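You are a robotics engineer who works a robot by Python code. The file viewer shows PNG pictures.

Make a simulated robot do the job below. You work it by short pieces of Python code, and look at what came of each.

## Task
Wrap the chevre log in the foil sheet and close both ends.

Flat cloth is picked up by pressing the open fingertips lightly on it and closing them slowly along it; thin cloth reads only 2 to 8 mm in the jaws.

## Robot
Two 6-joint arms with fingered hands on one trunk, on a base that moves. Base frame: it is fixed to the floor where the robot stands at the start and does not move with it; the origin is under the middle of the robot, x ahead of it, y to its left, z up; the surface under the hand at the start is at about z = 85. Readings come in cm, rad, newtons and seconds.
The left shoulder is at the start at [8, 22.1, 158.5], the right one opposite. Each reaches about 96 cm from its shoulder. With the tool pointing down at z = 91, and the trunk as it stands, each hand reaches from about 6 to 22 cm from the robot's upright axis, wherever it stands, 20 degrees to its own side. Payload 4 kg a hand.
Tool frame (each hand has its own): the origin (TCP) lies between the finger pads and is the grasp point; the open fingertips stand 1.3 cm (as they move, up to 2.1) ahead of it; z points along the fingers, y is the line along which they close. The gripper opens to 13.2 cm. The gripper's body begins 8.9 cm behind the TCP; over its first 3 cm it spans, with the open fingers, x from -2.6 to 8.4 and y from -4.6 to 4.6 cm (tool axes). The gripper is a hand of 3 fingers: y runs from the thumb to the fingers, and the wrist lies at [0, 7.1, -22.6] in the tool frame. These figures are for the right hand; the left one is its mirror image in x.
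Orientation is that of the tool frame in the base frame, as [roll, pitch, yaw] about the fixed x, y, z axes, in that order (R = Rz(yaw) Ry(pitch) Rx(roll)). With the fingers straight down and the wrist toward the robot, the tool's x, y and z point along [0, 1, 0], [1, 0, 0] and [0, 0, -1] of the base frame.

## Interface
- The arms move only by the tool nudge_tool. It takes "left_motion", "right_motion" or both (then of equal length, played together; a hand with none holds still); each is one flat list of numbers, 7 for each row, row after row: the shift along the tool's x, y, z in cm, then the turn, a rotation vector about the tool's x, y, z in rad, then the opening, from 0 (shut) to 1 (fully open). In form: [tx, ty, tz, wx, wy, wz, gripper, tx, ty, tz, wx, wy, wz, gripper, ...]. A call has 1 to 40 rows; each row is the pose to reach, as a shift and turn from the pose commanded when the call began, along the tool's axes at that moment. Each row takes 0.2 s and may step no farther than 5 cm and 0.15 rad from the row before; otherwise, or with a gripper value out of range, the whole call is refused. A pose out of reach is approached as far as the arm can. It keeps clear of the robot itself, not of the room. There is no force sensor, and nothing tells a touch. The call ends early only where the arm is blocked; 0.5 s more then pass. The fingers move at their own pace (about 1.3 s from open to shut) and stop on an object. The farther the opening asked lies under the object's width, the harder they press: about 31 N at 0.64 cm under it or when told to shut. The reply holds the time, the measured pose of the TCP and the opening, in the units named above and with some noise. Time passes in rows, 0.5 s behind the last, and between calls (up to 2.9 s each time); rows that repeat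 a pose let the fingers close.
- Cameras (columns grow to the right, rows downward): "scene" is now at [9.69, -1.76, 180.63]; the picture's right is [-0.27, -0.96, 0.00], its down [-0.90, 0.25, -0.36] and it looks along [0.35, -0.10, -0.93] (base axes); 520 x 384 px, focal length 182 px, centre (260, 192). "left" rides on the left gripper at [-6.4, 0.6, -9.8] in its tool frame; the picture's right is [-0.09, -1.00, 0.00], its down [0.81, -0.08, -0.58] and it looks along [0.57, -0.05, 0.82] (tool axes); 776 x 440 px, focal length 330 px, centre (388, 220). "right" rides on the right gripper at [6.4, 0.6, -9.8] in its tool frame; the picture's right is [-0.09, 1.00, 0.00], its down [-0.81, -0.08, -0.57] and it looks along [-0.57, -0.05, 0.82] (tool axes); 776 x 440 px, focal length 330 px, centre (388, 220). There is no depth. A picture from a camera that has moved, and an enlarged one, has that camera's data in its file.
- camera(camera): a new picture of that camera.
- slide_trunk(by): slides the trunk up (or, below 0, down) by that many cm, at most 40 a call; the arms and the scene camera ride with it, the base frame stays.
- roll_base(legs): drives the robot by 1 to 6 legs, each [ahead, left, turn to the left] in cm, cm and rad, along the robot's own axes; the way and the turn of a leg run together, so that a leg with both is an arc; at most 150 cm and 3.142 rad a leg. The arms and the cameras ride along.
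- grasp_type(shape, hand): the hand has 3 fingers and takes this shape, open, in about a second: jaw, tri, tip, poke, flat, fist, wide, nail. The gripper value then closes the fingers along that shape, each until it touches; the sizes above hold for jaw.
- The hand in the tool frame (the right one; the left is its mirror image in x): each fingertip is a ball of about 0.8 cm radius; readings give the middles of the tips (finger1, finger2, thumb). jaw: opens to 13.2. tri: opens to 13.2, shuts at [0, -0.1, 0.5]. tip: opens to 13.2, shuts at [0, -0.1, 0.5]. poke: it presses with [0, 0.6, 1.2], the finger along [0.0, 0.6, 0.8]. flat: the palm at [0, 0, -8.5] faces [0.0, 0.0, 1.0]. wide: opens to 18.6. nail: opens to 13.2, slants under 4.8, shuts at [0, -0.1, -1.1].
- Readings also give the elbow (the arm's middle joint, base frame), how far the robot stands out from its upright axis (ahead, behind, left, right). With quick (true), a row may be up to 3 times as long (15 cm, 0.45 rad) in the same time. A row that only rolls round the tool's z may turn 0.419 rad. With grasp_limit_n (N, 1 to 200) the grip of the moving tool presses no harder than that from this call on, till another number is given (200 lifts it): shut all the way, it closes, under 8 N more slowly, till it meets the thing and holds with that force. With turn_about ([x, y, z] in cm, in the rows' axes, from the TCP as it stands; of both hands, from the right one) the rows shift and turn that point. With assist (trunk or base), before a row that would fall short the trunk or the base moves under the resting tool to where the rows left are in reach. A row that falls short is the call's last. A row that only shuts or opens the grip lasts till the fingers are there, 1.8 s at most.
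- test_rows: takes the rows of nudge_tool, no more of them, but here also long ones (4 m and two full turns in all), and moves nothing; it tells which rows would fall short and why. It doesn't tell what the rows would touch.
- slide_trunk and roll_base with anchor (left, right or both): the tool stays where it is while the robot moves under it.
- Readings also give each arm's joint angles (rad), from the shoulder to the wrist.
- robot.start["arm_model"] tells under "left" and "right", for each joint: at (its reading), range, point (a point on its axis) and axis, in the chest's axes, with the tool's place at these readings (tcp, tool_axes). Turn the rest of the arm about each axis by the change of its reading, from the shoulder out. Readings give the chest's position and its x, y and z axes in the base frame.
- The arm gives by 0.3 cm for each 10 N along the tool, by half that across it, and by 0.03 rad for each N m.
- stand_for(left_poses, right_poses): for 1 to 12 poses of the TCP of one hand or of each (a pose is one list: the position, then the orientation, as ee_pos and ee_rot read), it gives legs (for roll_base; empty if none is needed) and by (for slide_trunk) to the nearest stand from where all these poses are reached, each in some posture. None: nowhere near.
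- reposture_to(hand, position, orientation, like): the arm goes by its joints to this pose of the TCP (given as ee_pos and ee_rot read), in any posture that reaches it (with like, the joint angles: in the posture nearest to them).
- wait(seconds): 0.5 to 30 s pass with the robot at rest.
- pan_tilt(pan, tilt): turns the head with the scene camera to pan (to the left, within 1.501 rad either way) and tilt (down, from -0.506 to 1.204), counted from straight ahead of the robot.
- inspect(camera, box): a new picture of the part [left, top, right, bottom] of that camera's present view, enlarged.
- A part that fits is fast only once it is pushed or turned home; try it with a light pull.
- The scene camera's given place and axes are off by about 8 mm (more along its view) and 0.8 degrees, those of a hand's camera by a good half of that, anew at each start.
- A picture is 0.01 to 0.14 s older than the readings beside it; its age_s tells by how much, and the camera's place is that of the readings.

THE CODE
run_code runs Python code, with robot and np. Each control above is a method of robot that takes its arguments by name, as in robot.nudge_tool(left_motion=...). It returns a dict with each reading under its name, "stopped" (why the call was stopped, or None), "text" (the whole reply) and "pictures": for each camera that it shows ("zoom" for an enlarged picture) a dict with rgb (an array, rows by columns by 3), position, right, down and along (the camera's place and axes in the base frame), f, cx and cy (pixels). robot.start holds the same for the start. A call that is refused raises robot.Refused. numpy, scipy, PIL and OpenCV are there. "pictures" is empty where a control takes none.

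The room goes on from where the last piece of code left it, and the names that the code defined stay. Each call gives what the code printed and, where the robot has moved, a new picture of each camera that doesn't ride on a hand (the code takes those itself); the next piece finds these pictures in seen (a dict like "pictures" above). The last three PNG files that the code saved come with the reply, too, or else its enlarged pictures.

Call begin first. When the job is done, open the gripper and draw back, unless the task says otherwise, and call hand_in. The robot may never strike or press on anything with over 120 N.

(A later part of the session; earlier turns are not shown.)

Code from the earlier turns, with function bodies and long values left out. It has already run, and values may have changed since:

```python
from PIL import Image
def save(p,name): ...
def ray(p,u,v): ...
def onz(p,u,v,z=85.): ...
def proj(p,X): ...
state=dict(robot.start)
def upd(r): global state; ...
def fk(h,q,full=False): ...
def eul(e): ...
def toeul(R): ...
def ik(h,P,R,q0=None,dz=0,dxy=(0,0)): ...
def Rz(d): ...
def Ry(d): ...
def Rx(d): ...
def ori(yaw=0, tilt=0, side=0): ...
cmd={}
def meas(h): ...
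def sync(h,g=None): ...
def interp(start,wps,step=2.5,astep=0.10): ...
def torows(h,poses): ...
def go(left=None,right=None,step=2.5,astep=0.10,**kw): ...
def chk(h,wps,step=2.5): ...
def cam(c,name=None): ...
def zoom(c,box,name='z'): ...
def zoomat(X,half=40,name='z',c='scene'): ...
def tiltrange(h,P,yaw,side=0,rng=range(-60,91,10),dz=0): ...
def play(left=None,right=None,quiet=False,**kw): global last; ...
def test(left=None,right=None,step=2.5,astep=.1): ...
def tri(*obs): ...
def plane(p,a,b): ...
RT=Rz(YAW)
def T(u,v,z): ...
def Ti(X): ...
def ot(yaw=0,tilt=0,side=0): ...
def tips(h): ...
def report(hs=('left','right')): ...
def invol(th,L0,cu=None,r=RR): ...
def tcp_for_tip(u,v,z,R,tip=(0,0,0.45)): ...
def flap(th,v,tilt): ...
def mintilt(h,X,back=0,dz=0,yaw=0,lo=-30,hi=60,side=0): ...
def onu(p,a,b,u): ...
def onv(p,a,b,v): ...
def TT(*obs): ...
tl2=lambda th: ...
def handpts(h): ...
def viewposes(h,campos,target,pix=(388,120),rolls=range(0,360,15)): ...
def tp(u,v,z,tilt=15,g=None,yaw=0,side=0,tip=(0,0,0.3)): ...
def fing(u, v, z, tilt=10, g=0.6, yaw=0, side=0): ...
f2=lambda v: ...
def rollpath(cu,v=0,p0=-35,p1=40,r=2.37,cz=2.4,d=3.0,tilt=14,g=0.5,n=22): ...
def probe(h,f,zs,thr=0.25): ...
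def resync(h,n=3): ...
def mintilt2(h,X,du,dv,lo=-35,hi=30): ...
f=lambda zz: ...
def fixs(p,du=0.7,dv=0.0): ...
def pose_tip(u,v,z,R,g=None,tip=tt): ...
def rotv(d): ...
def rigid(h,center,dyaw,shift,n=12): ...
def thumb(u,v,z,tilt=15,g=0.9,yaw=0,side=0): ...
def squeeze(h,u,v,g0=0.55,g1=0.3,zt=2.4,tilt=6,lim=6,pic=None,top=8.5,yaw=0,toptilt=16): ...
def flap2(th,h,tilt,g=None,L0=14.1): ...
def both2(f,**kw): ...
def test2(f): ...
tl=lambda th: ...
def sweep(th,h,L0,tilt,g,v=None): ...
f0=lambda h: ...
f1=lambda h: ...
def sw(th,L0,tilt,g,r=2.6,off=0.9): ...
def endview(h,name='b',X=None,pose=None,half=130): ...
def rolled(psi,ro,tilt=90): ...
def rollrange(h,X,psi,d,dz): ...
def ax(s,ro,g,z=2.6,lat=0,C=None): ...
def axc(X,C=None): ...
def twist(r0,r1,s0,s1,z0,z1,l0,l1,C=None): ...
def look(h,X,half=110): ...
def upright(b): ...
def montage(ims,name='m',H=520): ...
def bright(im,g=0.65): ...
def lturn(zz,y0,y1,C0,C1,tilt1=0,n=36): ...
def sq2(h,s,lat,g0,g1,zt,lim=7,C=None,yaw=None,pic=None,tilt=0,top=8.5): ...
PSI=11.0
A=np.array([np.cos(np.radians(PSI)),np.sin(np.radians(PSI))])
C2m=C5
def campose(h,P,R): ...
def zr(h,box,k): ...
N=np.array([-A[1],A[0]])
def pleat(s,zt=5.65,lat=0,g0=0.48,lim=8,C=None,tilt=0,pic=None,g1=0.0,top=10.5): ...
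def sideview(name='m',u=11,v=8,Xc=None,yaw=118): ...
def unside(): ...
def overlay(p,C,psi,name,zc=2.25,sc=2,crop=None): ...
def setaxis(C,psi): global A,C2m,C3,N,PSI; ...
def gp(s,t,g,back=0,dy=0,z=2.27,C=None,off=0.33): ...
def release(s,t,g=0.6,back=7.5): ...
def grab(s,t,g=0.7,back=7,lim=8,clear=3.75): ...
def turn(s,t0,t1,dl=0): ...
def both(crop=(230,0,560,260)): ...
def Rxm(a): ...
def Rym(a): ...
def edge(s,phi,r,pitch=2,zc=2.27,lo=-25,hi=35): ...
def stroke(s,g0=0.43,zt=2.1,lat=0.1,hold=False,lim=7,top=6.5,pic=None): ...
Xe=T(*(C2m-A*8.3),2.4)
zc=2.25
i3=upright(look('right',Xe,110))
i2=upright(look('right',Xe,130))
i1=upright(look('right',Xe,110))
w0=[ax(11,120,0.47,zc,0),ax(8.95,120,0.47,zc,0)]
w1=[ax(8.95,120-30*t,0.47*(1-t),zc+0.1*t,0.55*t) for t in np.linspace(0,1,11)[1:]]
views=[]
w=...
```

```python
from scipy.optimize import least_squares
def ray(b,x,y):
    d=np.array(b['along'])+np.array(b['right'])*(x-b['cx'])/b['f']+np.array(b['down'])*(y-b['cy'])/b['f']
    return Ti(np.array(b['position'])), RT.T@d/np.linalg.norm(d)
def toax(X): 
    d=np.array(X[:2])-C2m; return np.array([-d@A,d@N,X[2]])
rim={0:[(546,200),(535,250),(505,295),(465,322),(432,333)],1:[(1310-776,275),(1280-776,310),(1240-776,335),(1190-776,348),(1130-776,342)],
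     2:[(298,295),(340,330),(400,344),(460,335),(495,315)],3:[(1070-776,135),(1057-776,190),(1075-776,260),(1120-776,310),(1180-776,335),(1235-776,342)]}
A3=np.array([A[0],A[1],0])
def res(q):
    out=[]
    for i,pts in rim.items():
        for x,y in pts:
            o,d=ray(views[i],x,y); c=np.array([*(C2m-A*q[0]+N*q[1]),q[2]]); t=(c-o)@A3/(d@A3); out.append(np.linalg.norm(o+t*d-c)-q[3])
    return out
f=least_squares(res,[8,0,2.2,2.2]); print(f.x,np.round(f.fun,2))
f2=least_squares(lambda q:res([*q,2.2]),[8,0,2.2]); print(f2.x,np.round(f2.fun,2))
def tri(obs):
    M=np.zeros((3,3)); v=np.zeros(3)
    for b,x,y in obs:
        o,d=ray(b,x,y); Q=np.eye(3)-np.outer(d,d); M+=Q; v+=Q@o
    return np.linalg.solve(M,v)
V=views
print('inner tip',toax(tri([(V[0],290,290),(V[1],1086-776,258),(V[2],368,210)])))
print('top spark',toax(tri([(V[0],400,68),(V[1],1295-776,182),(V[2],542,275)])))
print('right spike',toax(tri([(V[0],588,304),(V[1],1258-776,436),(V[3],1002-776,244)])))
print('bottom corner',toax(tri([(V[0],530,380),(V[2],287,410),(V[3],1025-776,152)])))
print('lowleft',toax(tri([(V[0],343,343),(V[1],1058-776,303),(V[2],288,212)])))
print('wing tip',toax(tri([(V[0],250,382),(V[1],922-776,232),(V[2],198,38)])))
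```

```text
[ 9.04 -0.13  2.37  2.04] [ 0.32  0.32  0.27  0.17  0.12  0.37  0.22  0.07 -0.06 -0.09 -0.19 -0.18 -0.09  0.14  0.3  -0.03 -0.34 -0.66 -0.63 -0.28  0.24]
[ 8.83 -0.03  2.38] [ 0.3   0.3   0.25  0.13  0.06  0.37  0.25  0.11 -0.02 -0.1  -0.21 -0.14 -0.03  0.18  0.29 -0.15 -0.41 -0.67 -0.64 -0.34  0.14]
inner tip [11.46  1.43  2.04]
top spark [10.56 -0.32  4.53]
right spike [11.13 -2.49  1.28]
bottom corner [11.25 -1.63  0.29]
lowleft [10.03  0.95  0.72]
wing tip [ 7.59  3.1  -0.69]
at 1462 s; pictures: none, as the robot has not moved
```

```python
go(left=[(None,None,None,3)],grasp_limit_n=4)
def thp(s,lat=-0.55,z=2.25,ro=75,yw=10):
    R=rolled(PSI,ro)@Rxm(yw); p=C2m-A*s+N*lat
    return pose_tip(p[0],p[1],z,R,1.0,tip=(0,-7.5,0.42))
P,R,_=thp(13); print(np.round(RT.T@R,2), 'fingers',Ti(P+R@np.array([1.2,7.4,.5])),Ti(P+R@np.array([-1.2,7.4,.5])))
w=[ax(14,0,0.8,3,0),ax(15,75,1.0,3,-2),thp(14),thp(11)]
assert test(right=w); go(right=w[:3],quiet=True); go(right=w[3:],step=0.8)
cam('right','r'); cam('left','l')
```

```text
left: T=[ 3.86 -4.53  2.66] err=[-0.05 -0.03 -0.14] aerr=[ 0.11  0.3  -0.15] gap=4.63 tips=[[4.69, -1.22, 2.02], [2.31, -1.36, 2.2], [4.26, -7.62, 2.27]]
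[[-0.03  0.3   0.95]
 [ 0.26 -0.92  0.29]
 [ 0.97  0.25 -0.04]] fingers [ -2.97 -19.93   7.2 ] [ -2.88 -20.54   4.89]
right hand would fall short: row 30, 31, 32, 33 (row 30: the arm would meet the robot's body; short by 0.8 cm and 0.017 rad; the last pose is in reach with the trunk moved by 10.0 cm; with assist the robot looks for a place from which the rows are in reach)
right fingertips at the last pose, as now bent (base frame): [[28.3, -31.4, 91.7], [28.4, -32.1, 89.4], [24.5, -22.0, 87.7]]
Traceback (most recent call last):
  File "code207", line 7, in <module>
    assert test(right=w); go(right=w[:3],quiet=True); go(right=w[3:],step=0.8)
           ~~~~^^^^^^^^^
AssertionError
at 1463 s; pictures: scene
```

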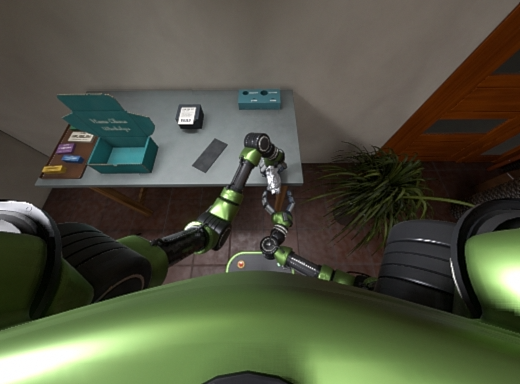

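```python
for ro,yw in ((50,5),(40,5),(40,0),(60,0),(30,8)):
    w=[ax(13,0,0.8,3,0),thp(13,ro=ro,yw=yw),thp(7.5,ro=ro,yw=yw)]
    P,R,_=w[-1]; print(ro,yw,test(right=w),toax(Ti(P+R@np.array([1.2,7.4,.5]))))
```

```text
50 5 True [  6.12 -11.14  12.71]
40 5 True [ 6.12 -9.17 14.39]
40 0 True [ 7.42 -9.21 14.44]
60 0 True [  7.42 -12.85  10.74]
30 8 True [ 5.35 -6.88 15.62]
at 1463 s; pictures: scene
```

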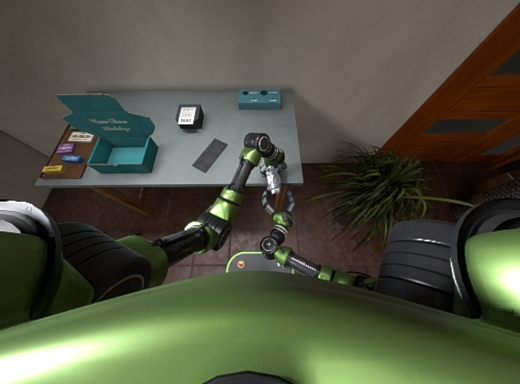

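```python
w=[ax(13,0,0.8,3,0),thp(13,ro=50,yw=6),thp(11.2,ro=50,yw=6)]
assert test(right=w); go(right=w[:2],quiet=True); go(right=w[2:],step=0.8)
cam('right','r'); cam('left','l'); montage([bright(upright(look('right',Xe,130)))],'m',520)
```

```text
right: T=[ -4.51 -12.03   7.1 ] err=[ 0.01 -0.08  0.03] aerr=[0.16 0.22 0.12] gap=13.21 tips=[[-2.6, -16.63, 12.66], [-2.4, -18.2, 10.87], [-5.65, -6.35, 2.34]]
at 1469 s; pictures: scene, r.png, l.png, m.png
```

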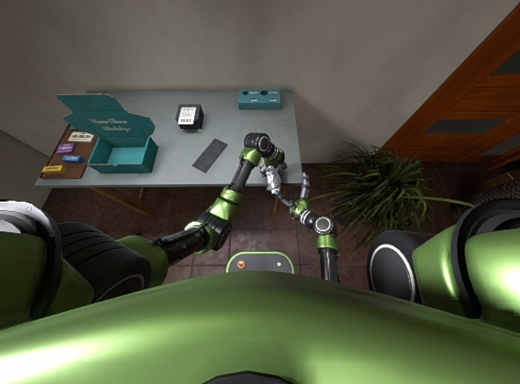

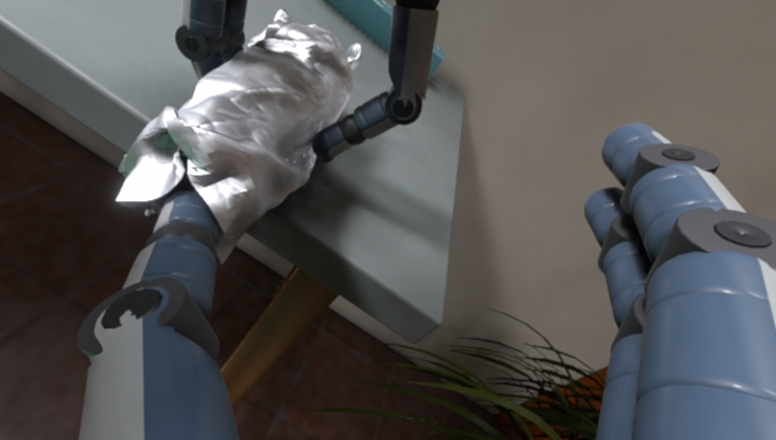

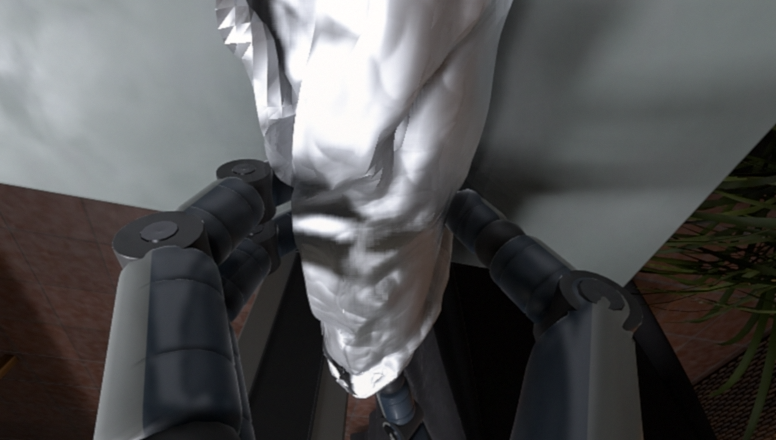

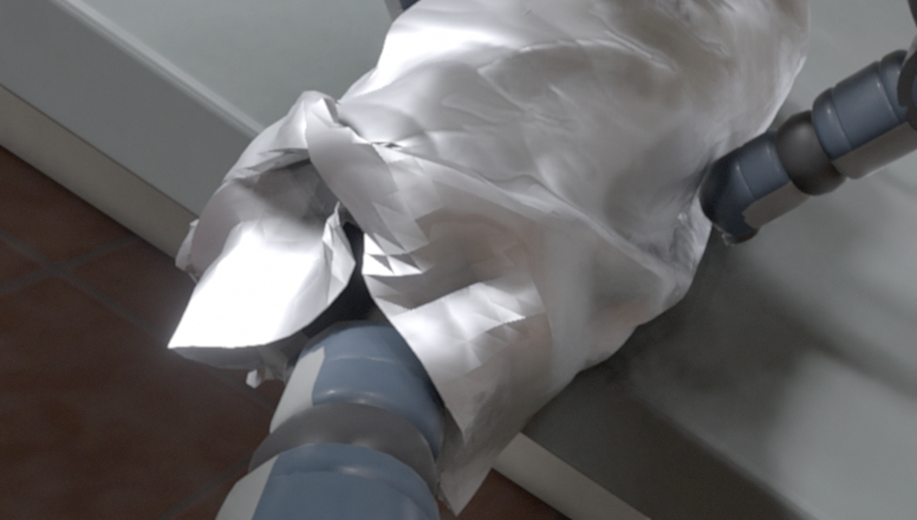

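```python
def errA(h):
    P,R=meas(h); e=RT.T@(P-cmd[h][0]); return round(float(e[:2]@A),2)
ims=[]
for s in (10.2,9.8,9.4,9.0,8.6):
    ok=go(right=[thp(s,ro=50,yw=6)+(2,)],step=0.5,quiet=True)
    print(s,ok,errA('right'),errA('left'),state['left_finger_gap'],state['right_fingertips'][2])
    p=robot.camera(camera='left')['pictures']['left']; ims.append(p['rgb'][:,200:560])
    if not ok or errA('right')<-0.35: break
montage([ims[0],ims[len(ims)//2],ims[-1]],'m',520); cam('right','r')
```

```text
10.2 True -0.25 -0.0 4.66 [0.0, -7.65, 0.38]
9.8 True -0.02 0.14 4.67 [0.02, -7.51, 0.37]
9.4 True -0.1 0.16 4.67 [0.02, -7.51, 0.37]
9.0 True -0.14 0.16 4.67 [0.02, -7.51, 0.37]
8.6 True 0.04 0.16 4.7 [0.02, -7.51, 0.37]
at 1473 s; pictures: scene, m.png, r.png
```

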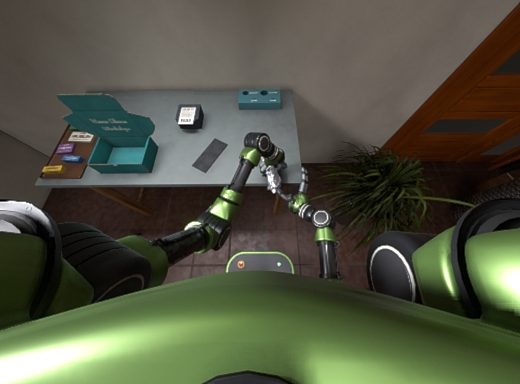

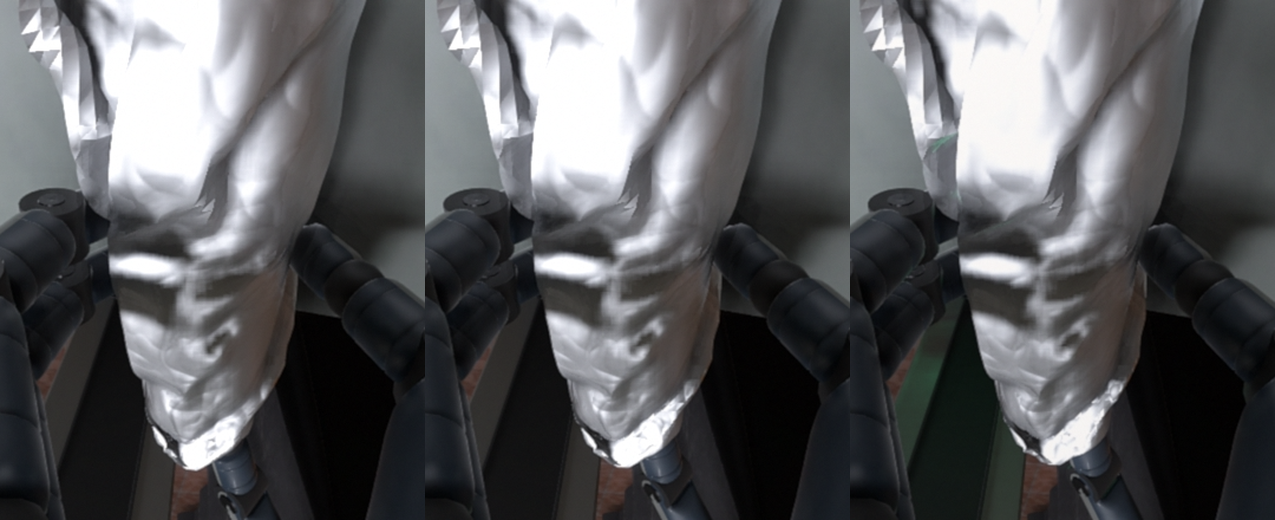

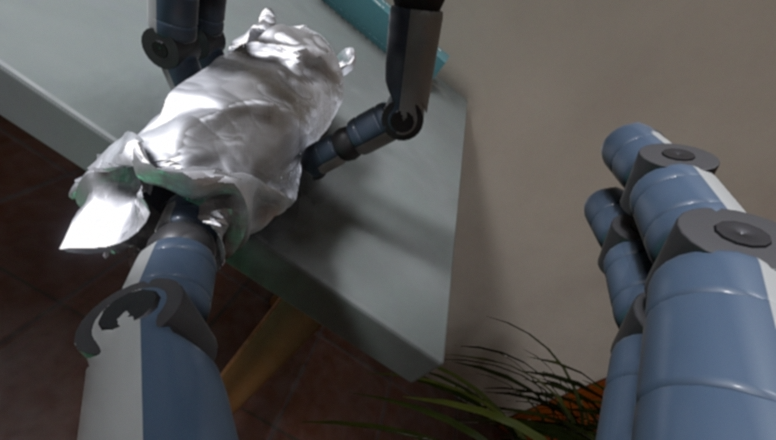

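```python
import cv2
def shift(a,b,box):
    x0,y0,x1,y1=box
    f=lambda im: cv2.Laplacian(cv2.GaussianBlur(cv2.cvtColor(im.astype(np.uint8),cv2.COLOR_RGB2GRAY).astype(np.float32),(0,0),1.5),cv2.CV_32F)
    m=cv2.matchTemplate(f(b)[max(0,y0-20):y1+20,x0-20:x1+20],f(a)[y0:y1,x0:x1],cv2.TM_CCOEFF_NORMED)
    _,mx,_,loc=cv2.minMaxLoc(m); return loc[0]-20,loc[1]-(y0-max(0,y0-20)),round(mx,2)
ref=robot.camera(camera='left')['pictures']['left']['rgb']
for s in (8.3,8.0,7.7):
    ok=go(right=[thp(s,ro=50,yw=6)+(2,)],step=0.5,quiet=True)
    im=robot.camera(camera='left')['pictures']['left']['rgb']
    sh=shift(ref,im,(235,25,300,170))
    print(s,ok,errA('right'),errA('left'),state['left_finger_gap'],sh,shift(ref,im,(340,120,430,230)))
    if not ok or errA('right')<-0.3 or abs(sh[1])>=4: break
cam('left','l'); cam('right','r'); montage([bright(upright(look('right',Xe,130)))],'m',520)
```

```text
8.3 True -0.13 0.17 4.7 (-1, -3, 0.85) (-1, -2, 0.87)
8.0 True -0.2 0.18 4.7 (-2, -5, 0.63) (-1, -3, 0.57)
at 1475 s; pictures: scene, l.png, r.png, m.png
```

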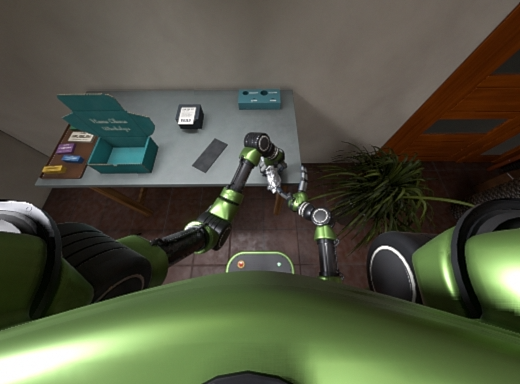

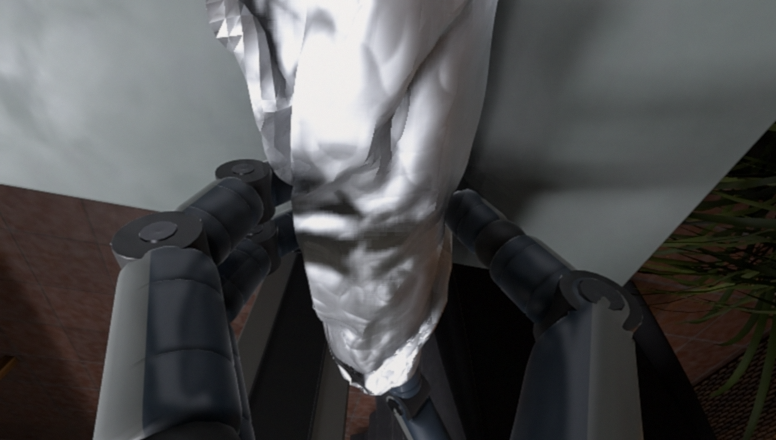

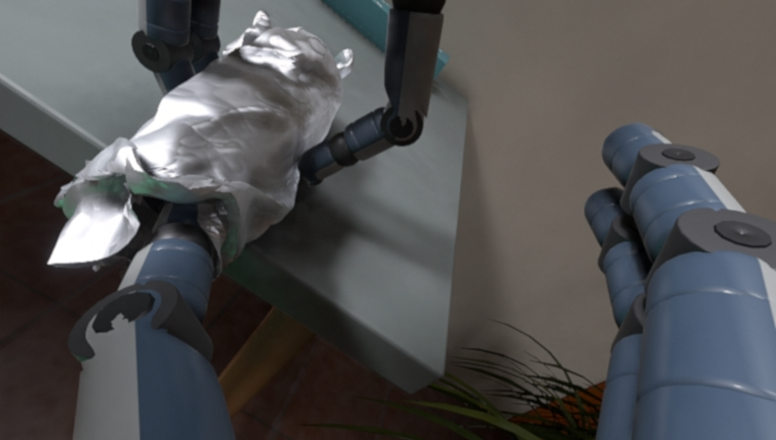

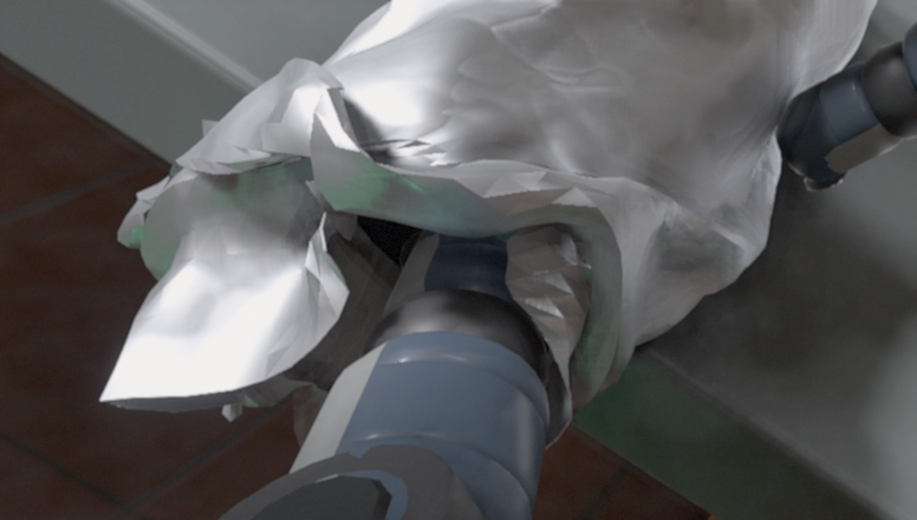

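```python
go(right=[thp(10,ro=50,yw=6)],step=0.5,quiet=True); go(right=[thp(13.5,ro=50,yw=6)],step=0.9,quiet=True)
go(left=[(None,None,None,2)],grasp_limit_n=8)
def endviews(name='m',half=110,g=0.5):
    global views
    Xe=T(*(C2m-A*8.6),2.3); views=[]
    for ro,z,lat,s in ((-80,4.0,0,14),(0,zc,0,13.5),(45,1,0,13.5),(90,-1.0,0,14.5))[::ORD]:
        w=[ax(s,ro,0.7,z,lat)]; assert test(right=w); go(right=w,quiet=True); views.append(look('right',Xe,half))
    views=views[::ORD][::-1]
    Image.fromarray(np.vstack([np.hstack([bright(views[0]['rgb'],g),bright(views[1]['rgb'],g)]),np.hstack([bright(views[2]['rgb'],g),bright(views[3]['rgb'],g)])]).astype(np.uint8)).save(name+'.png')
go(right=[ax(14,30,0.7,3,0)],quiet=True)
ORD=1; endviews()
```

```text
left: T=[ 3.72 -4.52  2.75] err=[-0.19 -0.02 -0.05] aerr=[ 0.11  0.3  -0.15] gap=4.68 tips=[[4.5, -1.22, 2.23], [2.11, -1.52, 2.3], [4.12, -7.61, 2.36]]
at 1492 s; pictures: scene, m.png
```

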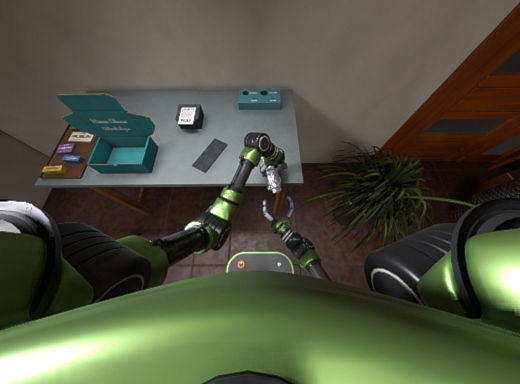

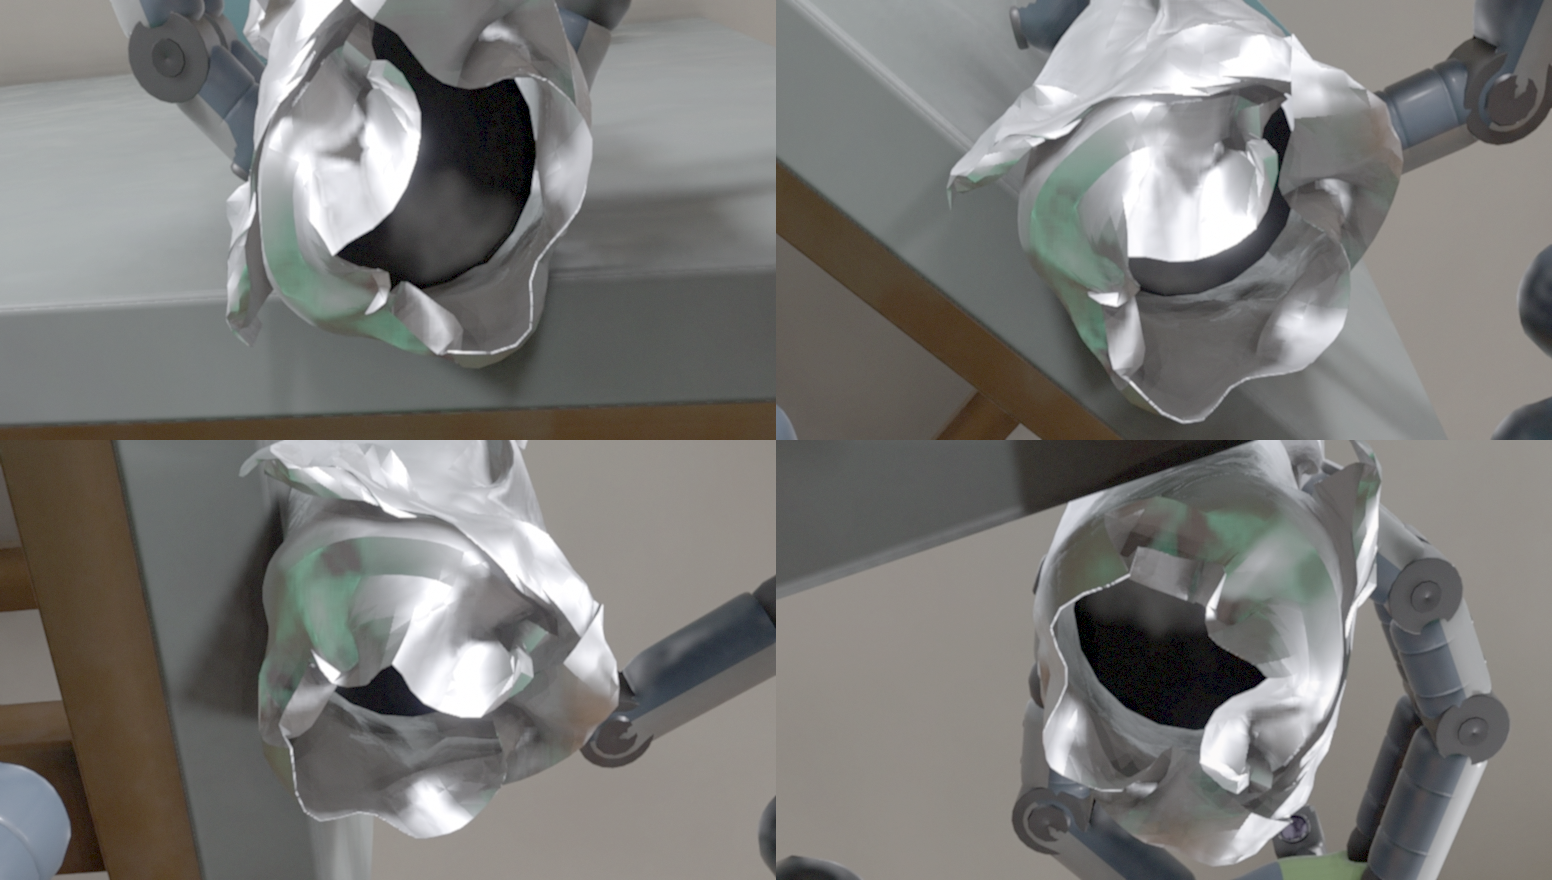

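```python
w0=[ax(13,110,0.5,2.4,0),ax(11,122,0.5,2.4,0),ax(9.2,122,0.5,2.4,0)]
assert test(right=w0); go(right=w0,step=1.0,quiet=True)
w1=[ax(9.2,122-22*t,0.47*(1-t),2.4,0.1*t) for t in np.linspace(0,1,11)[1:]]
assert test(right=w1); go(right=w1+[(None,None,0,4)],grasp_limit_n=20); report(['left'])
cam('right','r'); cam('left','l'); montage([bright(upright(look('right',Xe,130)))],'m',520)
```

```text
right: T=[-4.08 -5.57  2.45] err=[ 0.1  -0.11  0.05] aerr=[-0.01  0.15  0.03] gap=0.0 tips=[[-3.36, -6.2, 3.6], [-3.52, -5.71, 1.19], [-3.72, -5.11, 2.52]]
left: T=[ 3.72 -4.51  2.77] err=[-0.19 -0.01 -0.03] aerr=[ 0.11  0.3  -0.21] gap=4.7 tips=[[4.5, -1.21, 2.25], [2.11, -1.51, 2.32], [4.11, -7.6, 2.38]]
at 1498 s; pictures: scene, r.png, l.png, m.png
```

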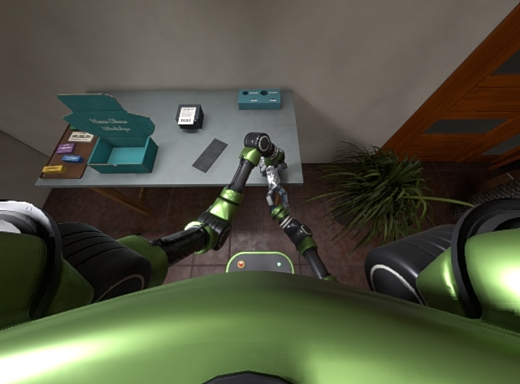

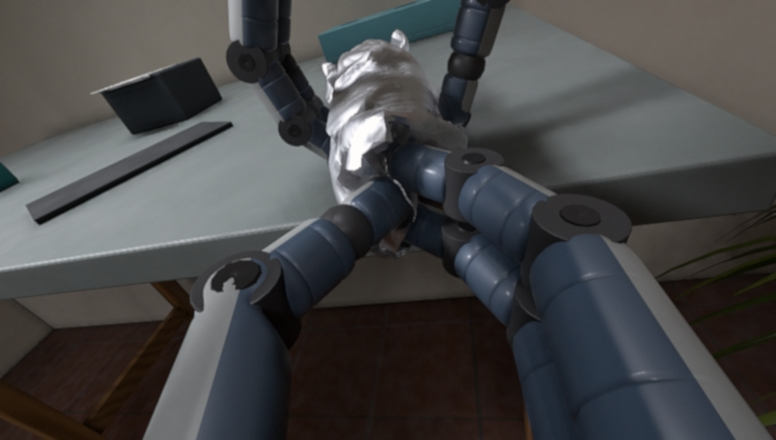

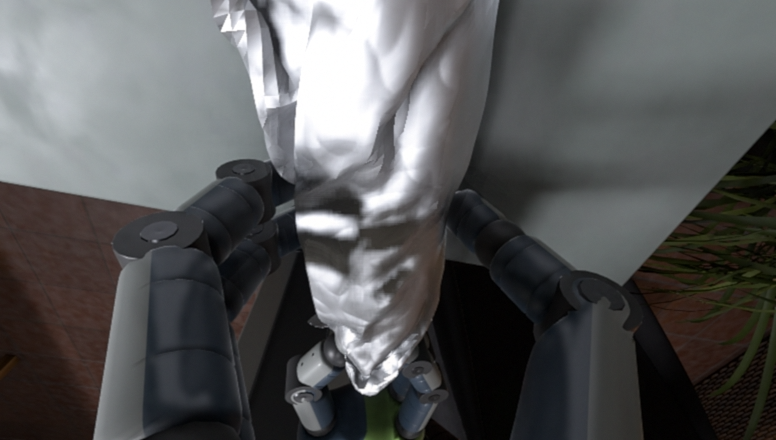

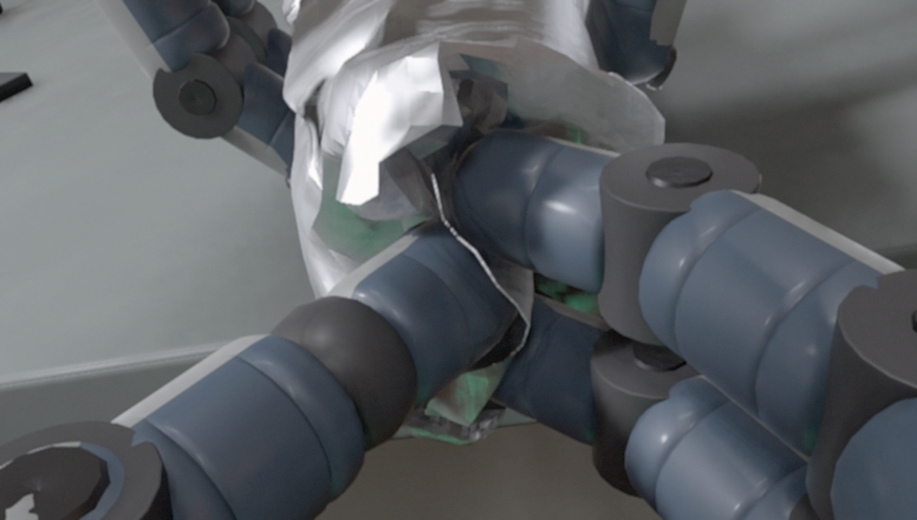

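```python
w=twist(100,0,9.2,8.85,2.4,2.3,0.1,0.0); assert test(right=w); go(right=w,astep=0.1); report(['left'])
i1=bright(upright(look('right',Xe,150))); l1=robot.camera(camera='left')['pictures']['left']['rgb'][200:,230:530]
w=twist(0,-110,8.85,8.65,2.3,2.3,0,0); assert test(right=w); go(right=w,astep=0.1); report(['left'])
i2=bright(upright(look('right',Xe,150))); l2=robot.camera(camera='left')['pictures']['left']['rgb'][200:,230:530]
montage([i1,i2],'m',520); montage([l1,l2],'m2',480)
```

```text
right: T=[-3.79 -5.53  2.31] err=[ 0.03 -0.02  0.01] aerr=[ 0.24 -0.07  0.05] gap=0.0 tips=[[-3.51, -4.26, 2.62], [-3.06, -6.62, 2.59], [-3.49, -5.53, 1.94]]
left: T=[ 3.87 -4.52  3.11] err=[-0.04 -0.02  0.31] aerr=[ 0.11  0.3  -0.21] gap=4.7 tips=[[4.65, -1.22, 2.59], [2.26, -1.52, 2.66], [4.26, -7.61, 2.72]]
right: T=[-3.51 -5.47  2.22] err=[ 0.11  0.02 -0.08] aerr=[0.23 0.15 0.02] gap=0.0 tips=[[-3.05, -5.55, 0.96], [-3.03, -4.66, 3.25], [-3.21, -5.66, 2.35]]
left: T=[ 3.87 -4.51  3.07] err=[-0.04 -0.01  0.27] aerr=[-0.07  0.28 -0.04] gap=4.69 tips=[[4.65, -1.2, 2.48], [2.25, -1.4, 2.57], [4.27, -7.6, 2.69]]
at 1511 s; pictures: scene, m.png, m2.png
```

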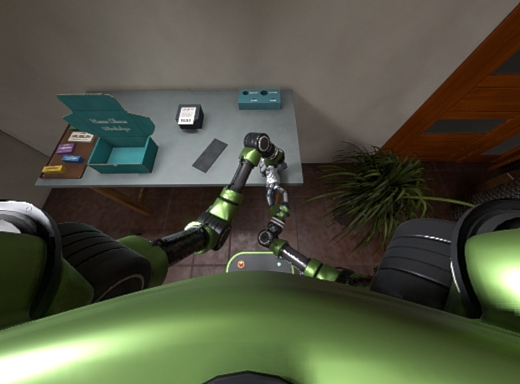

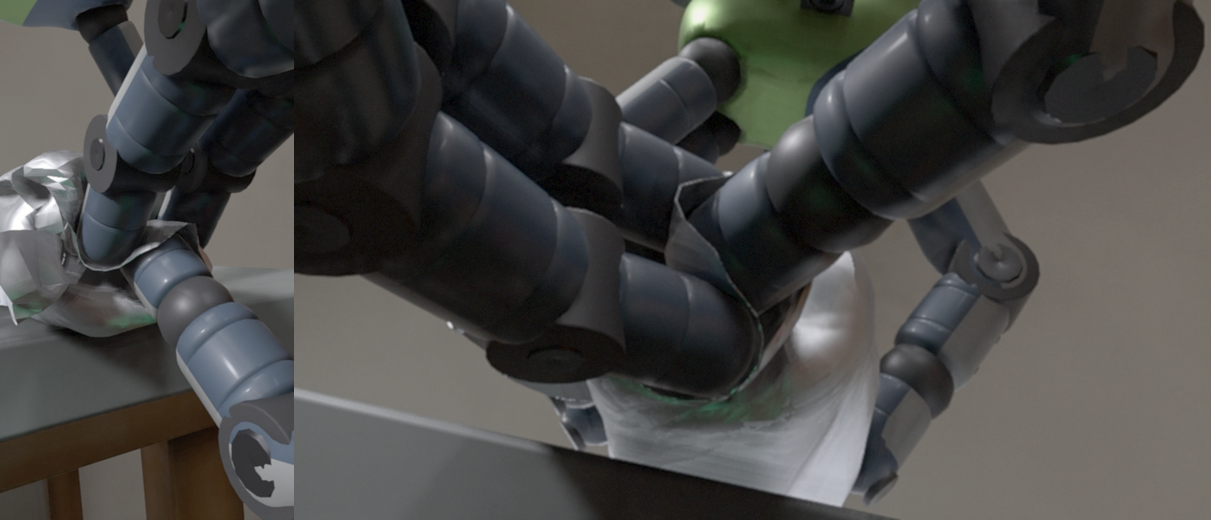

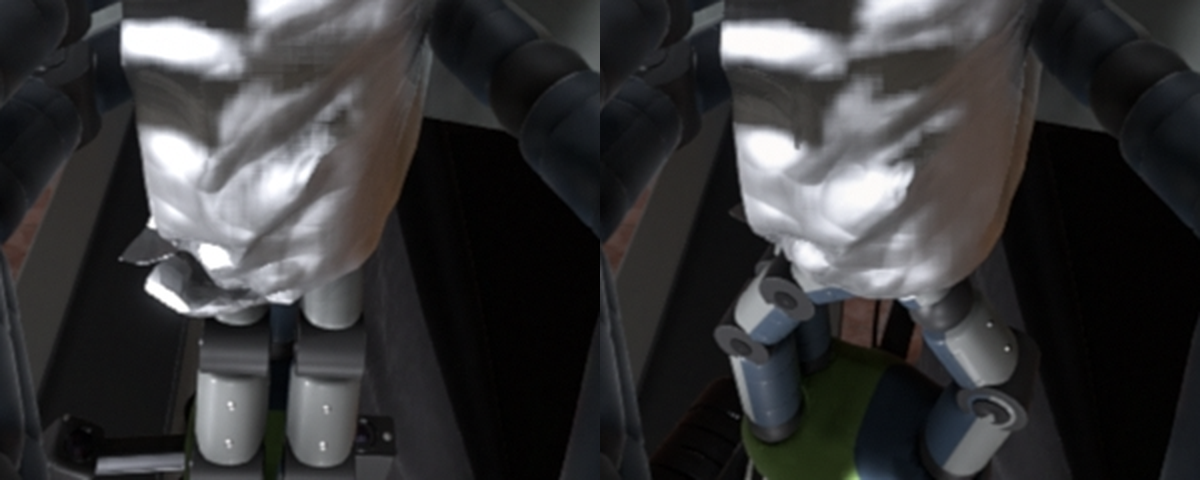

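```python
go(right=[ax(8.8,-110,0.15,2.3,0)+(3,),ax(8.9,-110,0.33,2.3,0)+(4,)],quiet=True)
go(right=[ax(10.5,-110,0.36,2.3,0)],step=0.5,quiet=True); cam('left','l')
go(right=[ax(13.5,-110,0.5,2.3,0)],step=1.0,quiet=True); report()
ORD=1; endviews()
```

```text
left: T=[ 3.8  -4.44  2.8 ] err=[-0.11  0.05  0.  ] aerr=[ 0.22  0.32 -0.04] gap=4.64 tips=[[4.59, -1.13, 2.23], [2.18, -1.34, 2.32], [4.21, -7.54, 2.41]]
right: T=[-8.43 -6.21  2.2 ] err=[-0.   -0.09 -0.1 ] aerr=[0.05 0.19 0.07] gap=6.5 tips=[[-8.43, -2.82, -0.32], [-8.5, -2.08, 1.95], [-7.47, -10.13, 3.58]]
at 1527 s; pictures: scene, l.png, m.png
```

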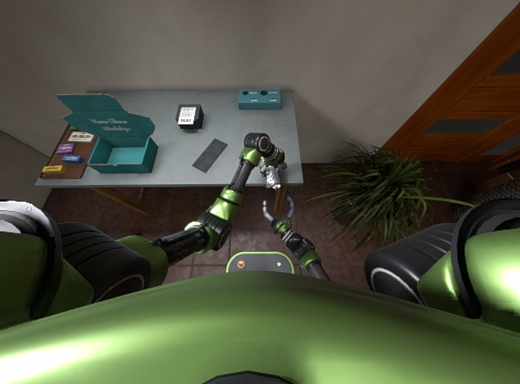

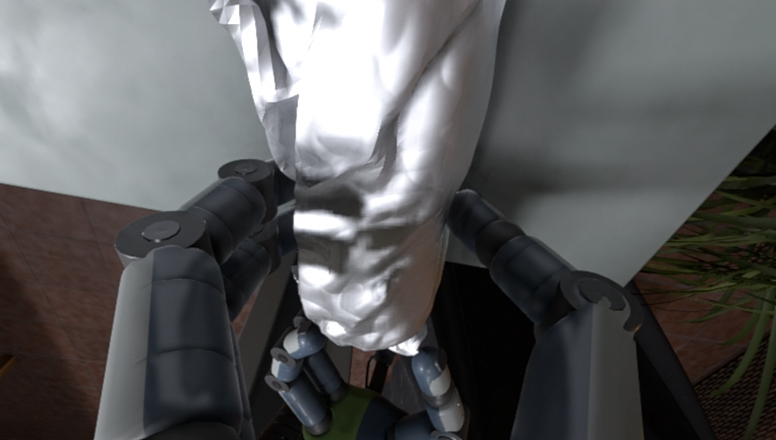

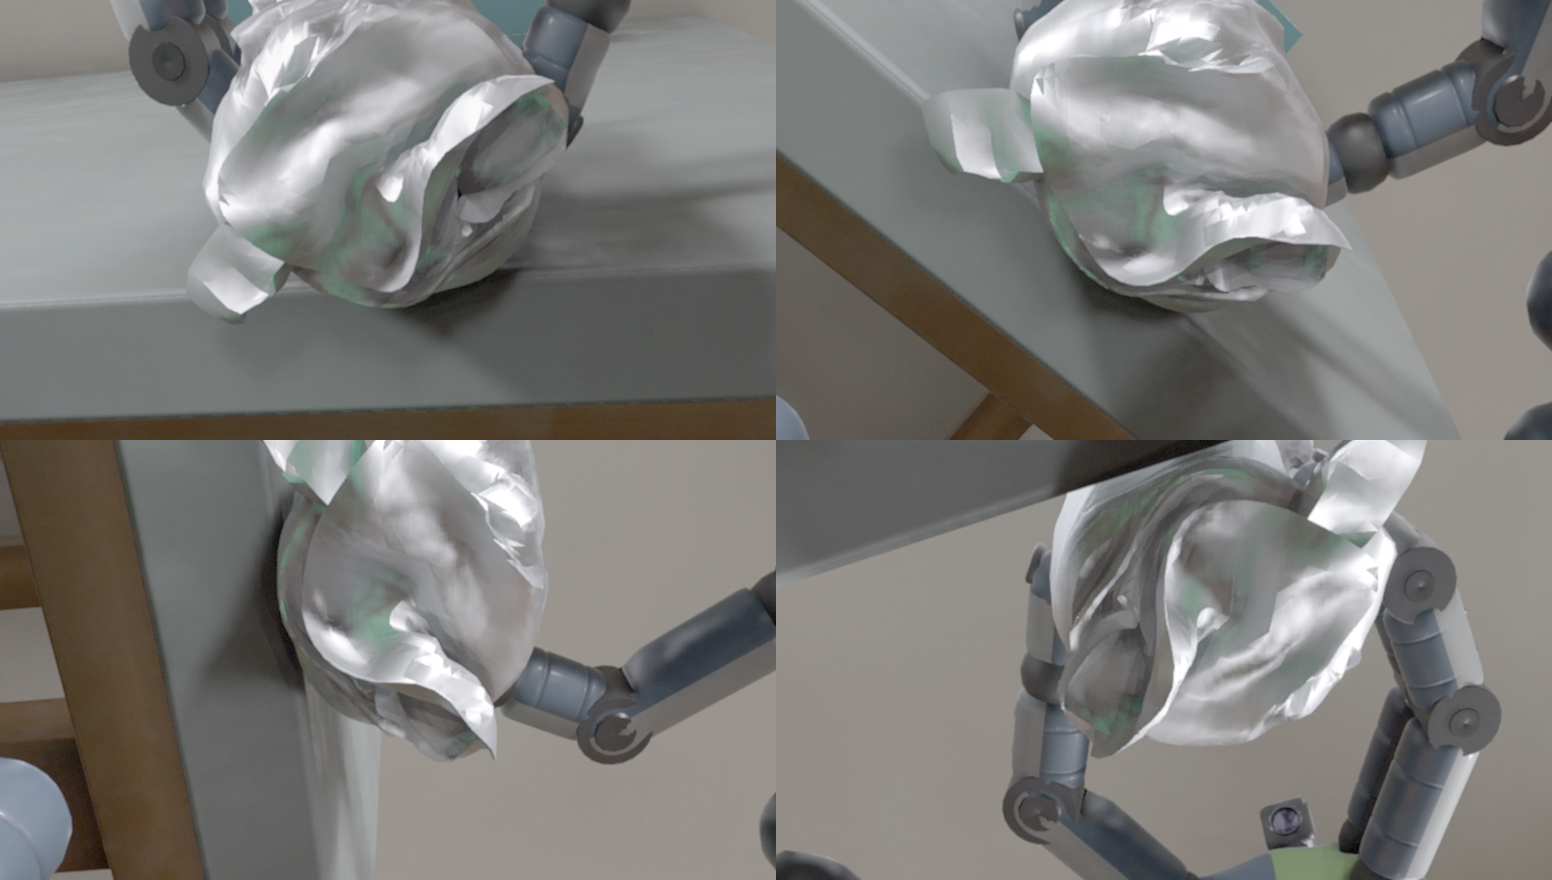

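```python
V=views
print('tuft top',toax(tri([(V[0],553,82),(V[1],1351-776,247),(V[2],496,317)])))
print('tuft knob',toax(tri([(V[0],390,190),(V[1],1178-776,203),(V[2],402,175)])))
print('ear',toax(tri([(V[0],241,322),(V[1],950-776,168)])))
w0=[ax(13,110,0.4,2.3,-0.5),ax(11,120,0.4,2.3,-0.6),ax(9.1,120,0.4,2.3,-0.6)]
assert test(right=w0); go(right=w0,step=0.9,quiet=True)
cam('right','r0')
go(right=[ax(9.0,120,0.0,2.3,-0.6)+(9,),(None,None,0,3)],grasp_limit_n=20)
montage([bright(upright(look('right',Xe,130)))],'m',520)
```

```text
tuft top [ 8.03 -2.77  3.96]
tuft knob [7.22 0.01 2.38]
ear [ 6.77  3.28 -0.01]
right: T=[-4.01 -6.09  2.39] err=[-0.12  0.04  0.09] aerr=[-0.26 -0.11  0.06] gap=0.18 tips=[[-3.62, -6.94, 3.22], [-3.71, -5.77, 1.2], [-4.11, -6.12, 2.35]]
at 1537 s; pictures: scene, r0.png, m.png
```

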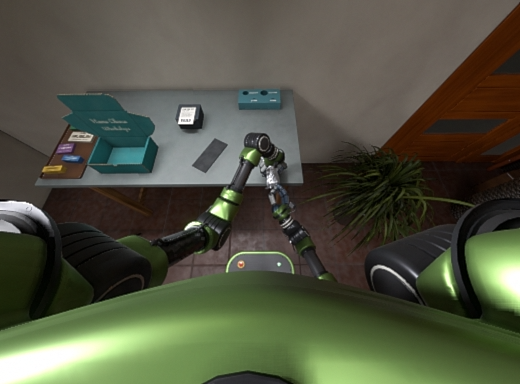

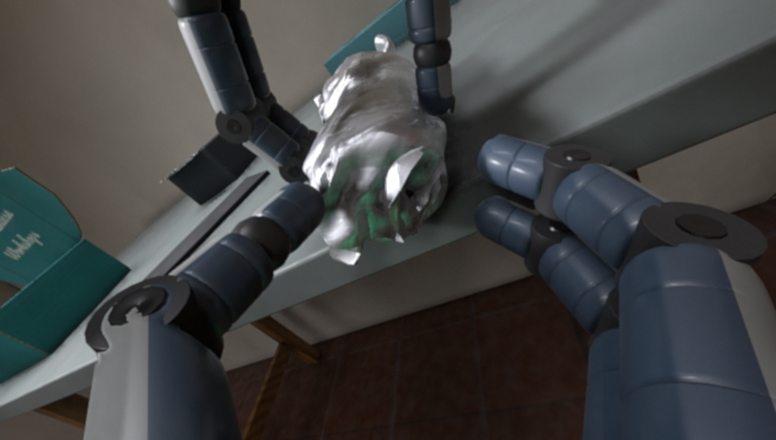

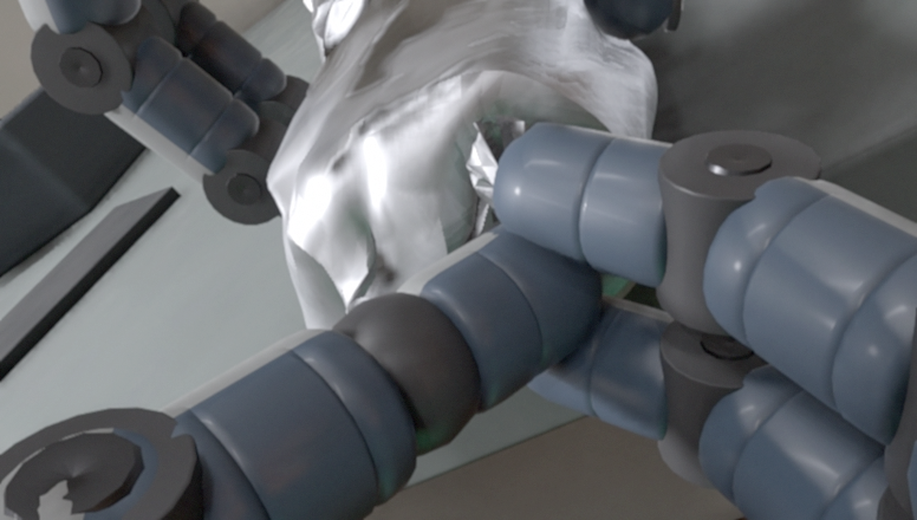

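```python
go(right=[ax(9.6,120,0.06,2.3,-0.6)+(3,),ax(10.6,120,0.1,2.3,-0.6)+(3,)],quiet=True)
i=bright(upright(look('right',Xe,130)))
go(right=[ax(13,110,0.6,2.3,-0.3)],step=1.0,quiet=True)
ORD=-1; endviews(); montage([i],'m2',400)
```

```text
at 1552 s; pictures: scene, m.png, m2.png
```

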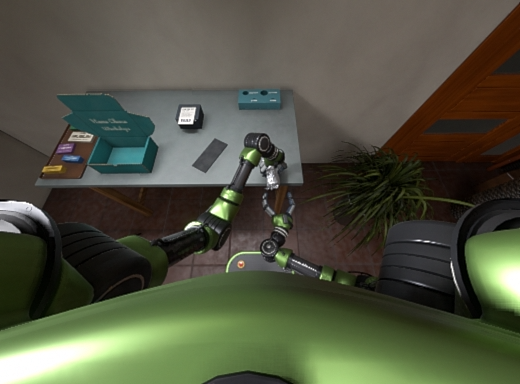

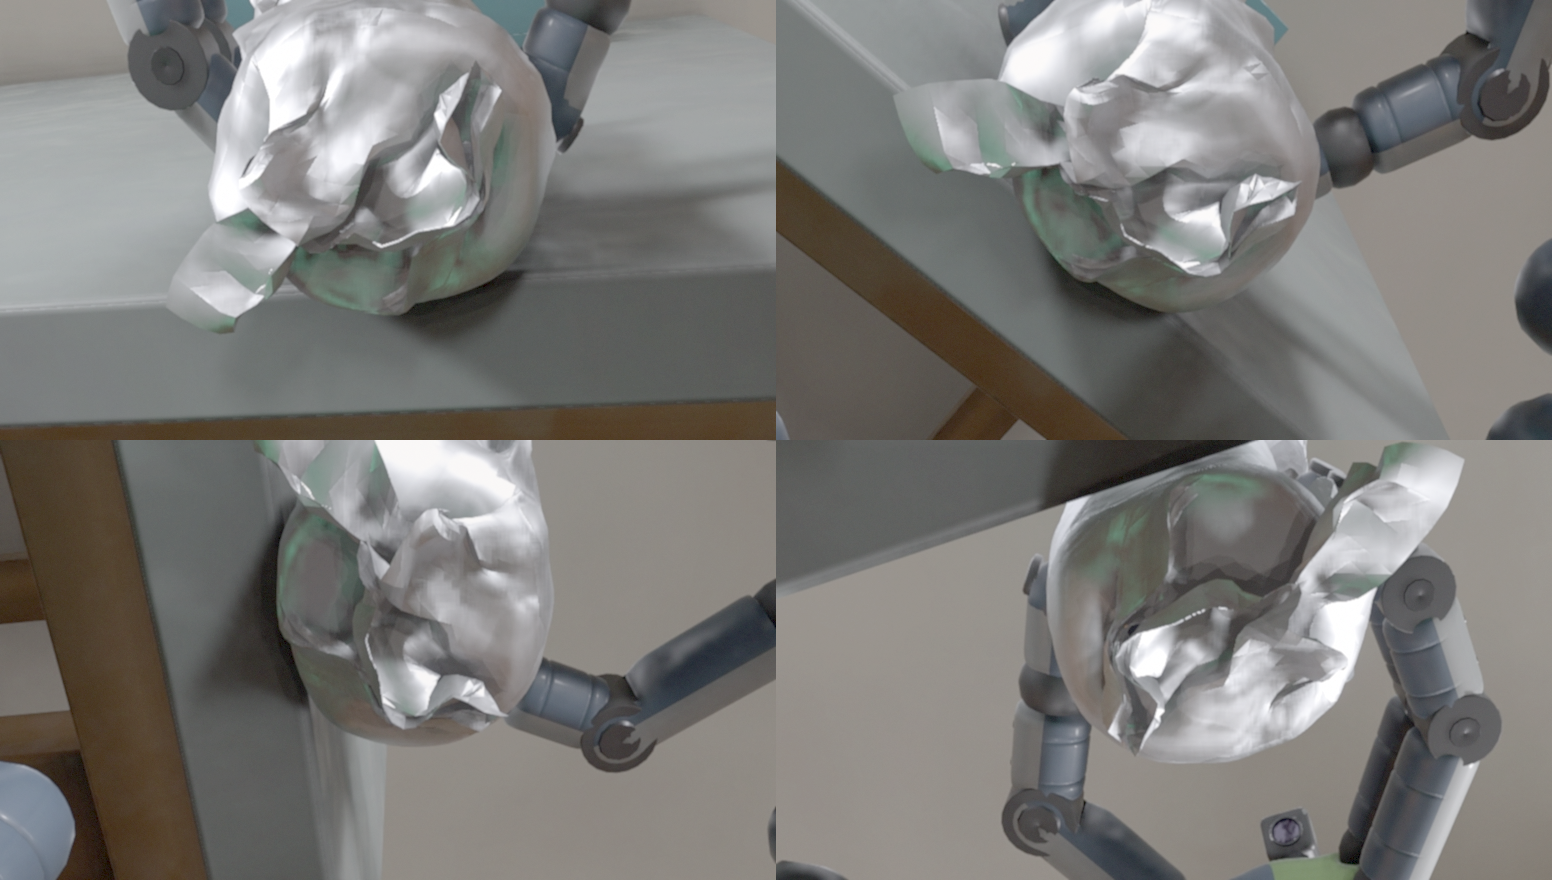

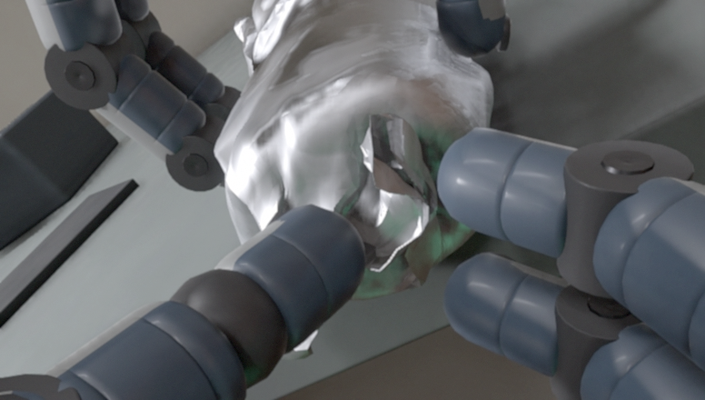

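```python
V=views
print('tuft topR',toax(tri([(V[0],500,88),(V[1],1300-776,184),(V[2],506,276),(V[3],1138-776,314)])))
print('lip mid',toax(tri([(V[0],381,249),(V[1],1125-776,238),(V[2],365,203)])))
print('lip right',toax(tri([(V[0],478,208),(V[1],1220-776,276),(V[2],400,288)])))
print('ear',toax(tri([(V[0],234,331),(V[1],940-776,172),(V[3],1463-776,17)])))
print('left knob',toax(tri([(V[0],240,178),(V[1],1068-776,98),(V[2],440,72)])))
print('bottom knob',toax(tri([(V[0],398,308),(V[1],1088-776,278),(V[2],282,192)])))
zoomat(T(0,-5,3),24,'z')
```

```text
tuft topR [ 8.07 -1.5   4.07]
lip mid [8.57 0.32 1.68]
lip right [ 8.58 -1.41  2.19]
ear [9.29 3.82 0.53]
left knob [8.99 2.52 3.05]
bottom knob [7.09 0.09 0.12]
at 1555 s; pictures: z.png
```

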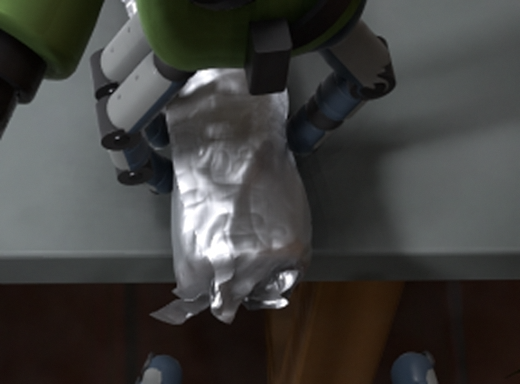

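```python
a=look('right',Xe,110)['rgb']
upd(robot.wait(seconds=30))
b=look('right',Xe,110)['rgb']
print(np.abs(a.astype(float)-b).mean(), shift(a,b,(330,120,600,300)))
montage([bright(a[::-1,::-1],.5),bright(b[::-1,::-1],.5)],'m',440)
```

```text
2.549526515151515 (-1, 1, 0.87)
at 1588 s; pictures: scene, m.png
```

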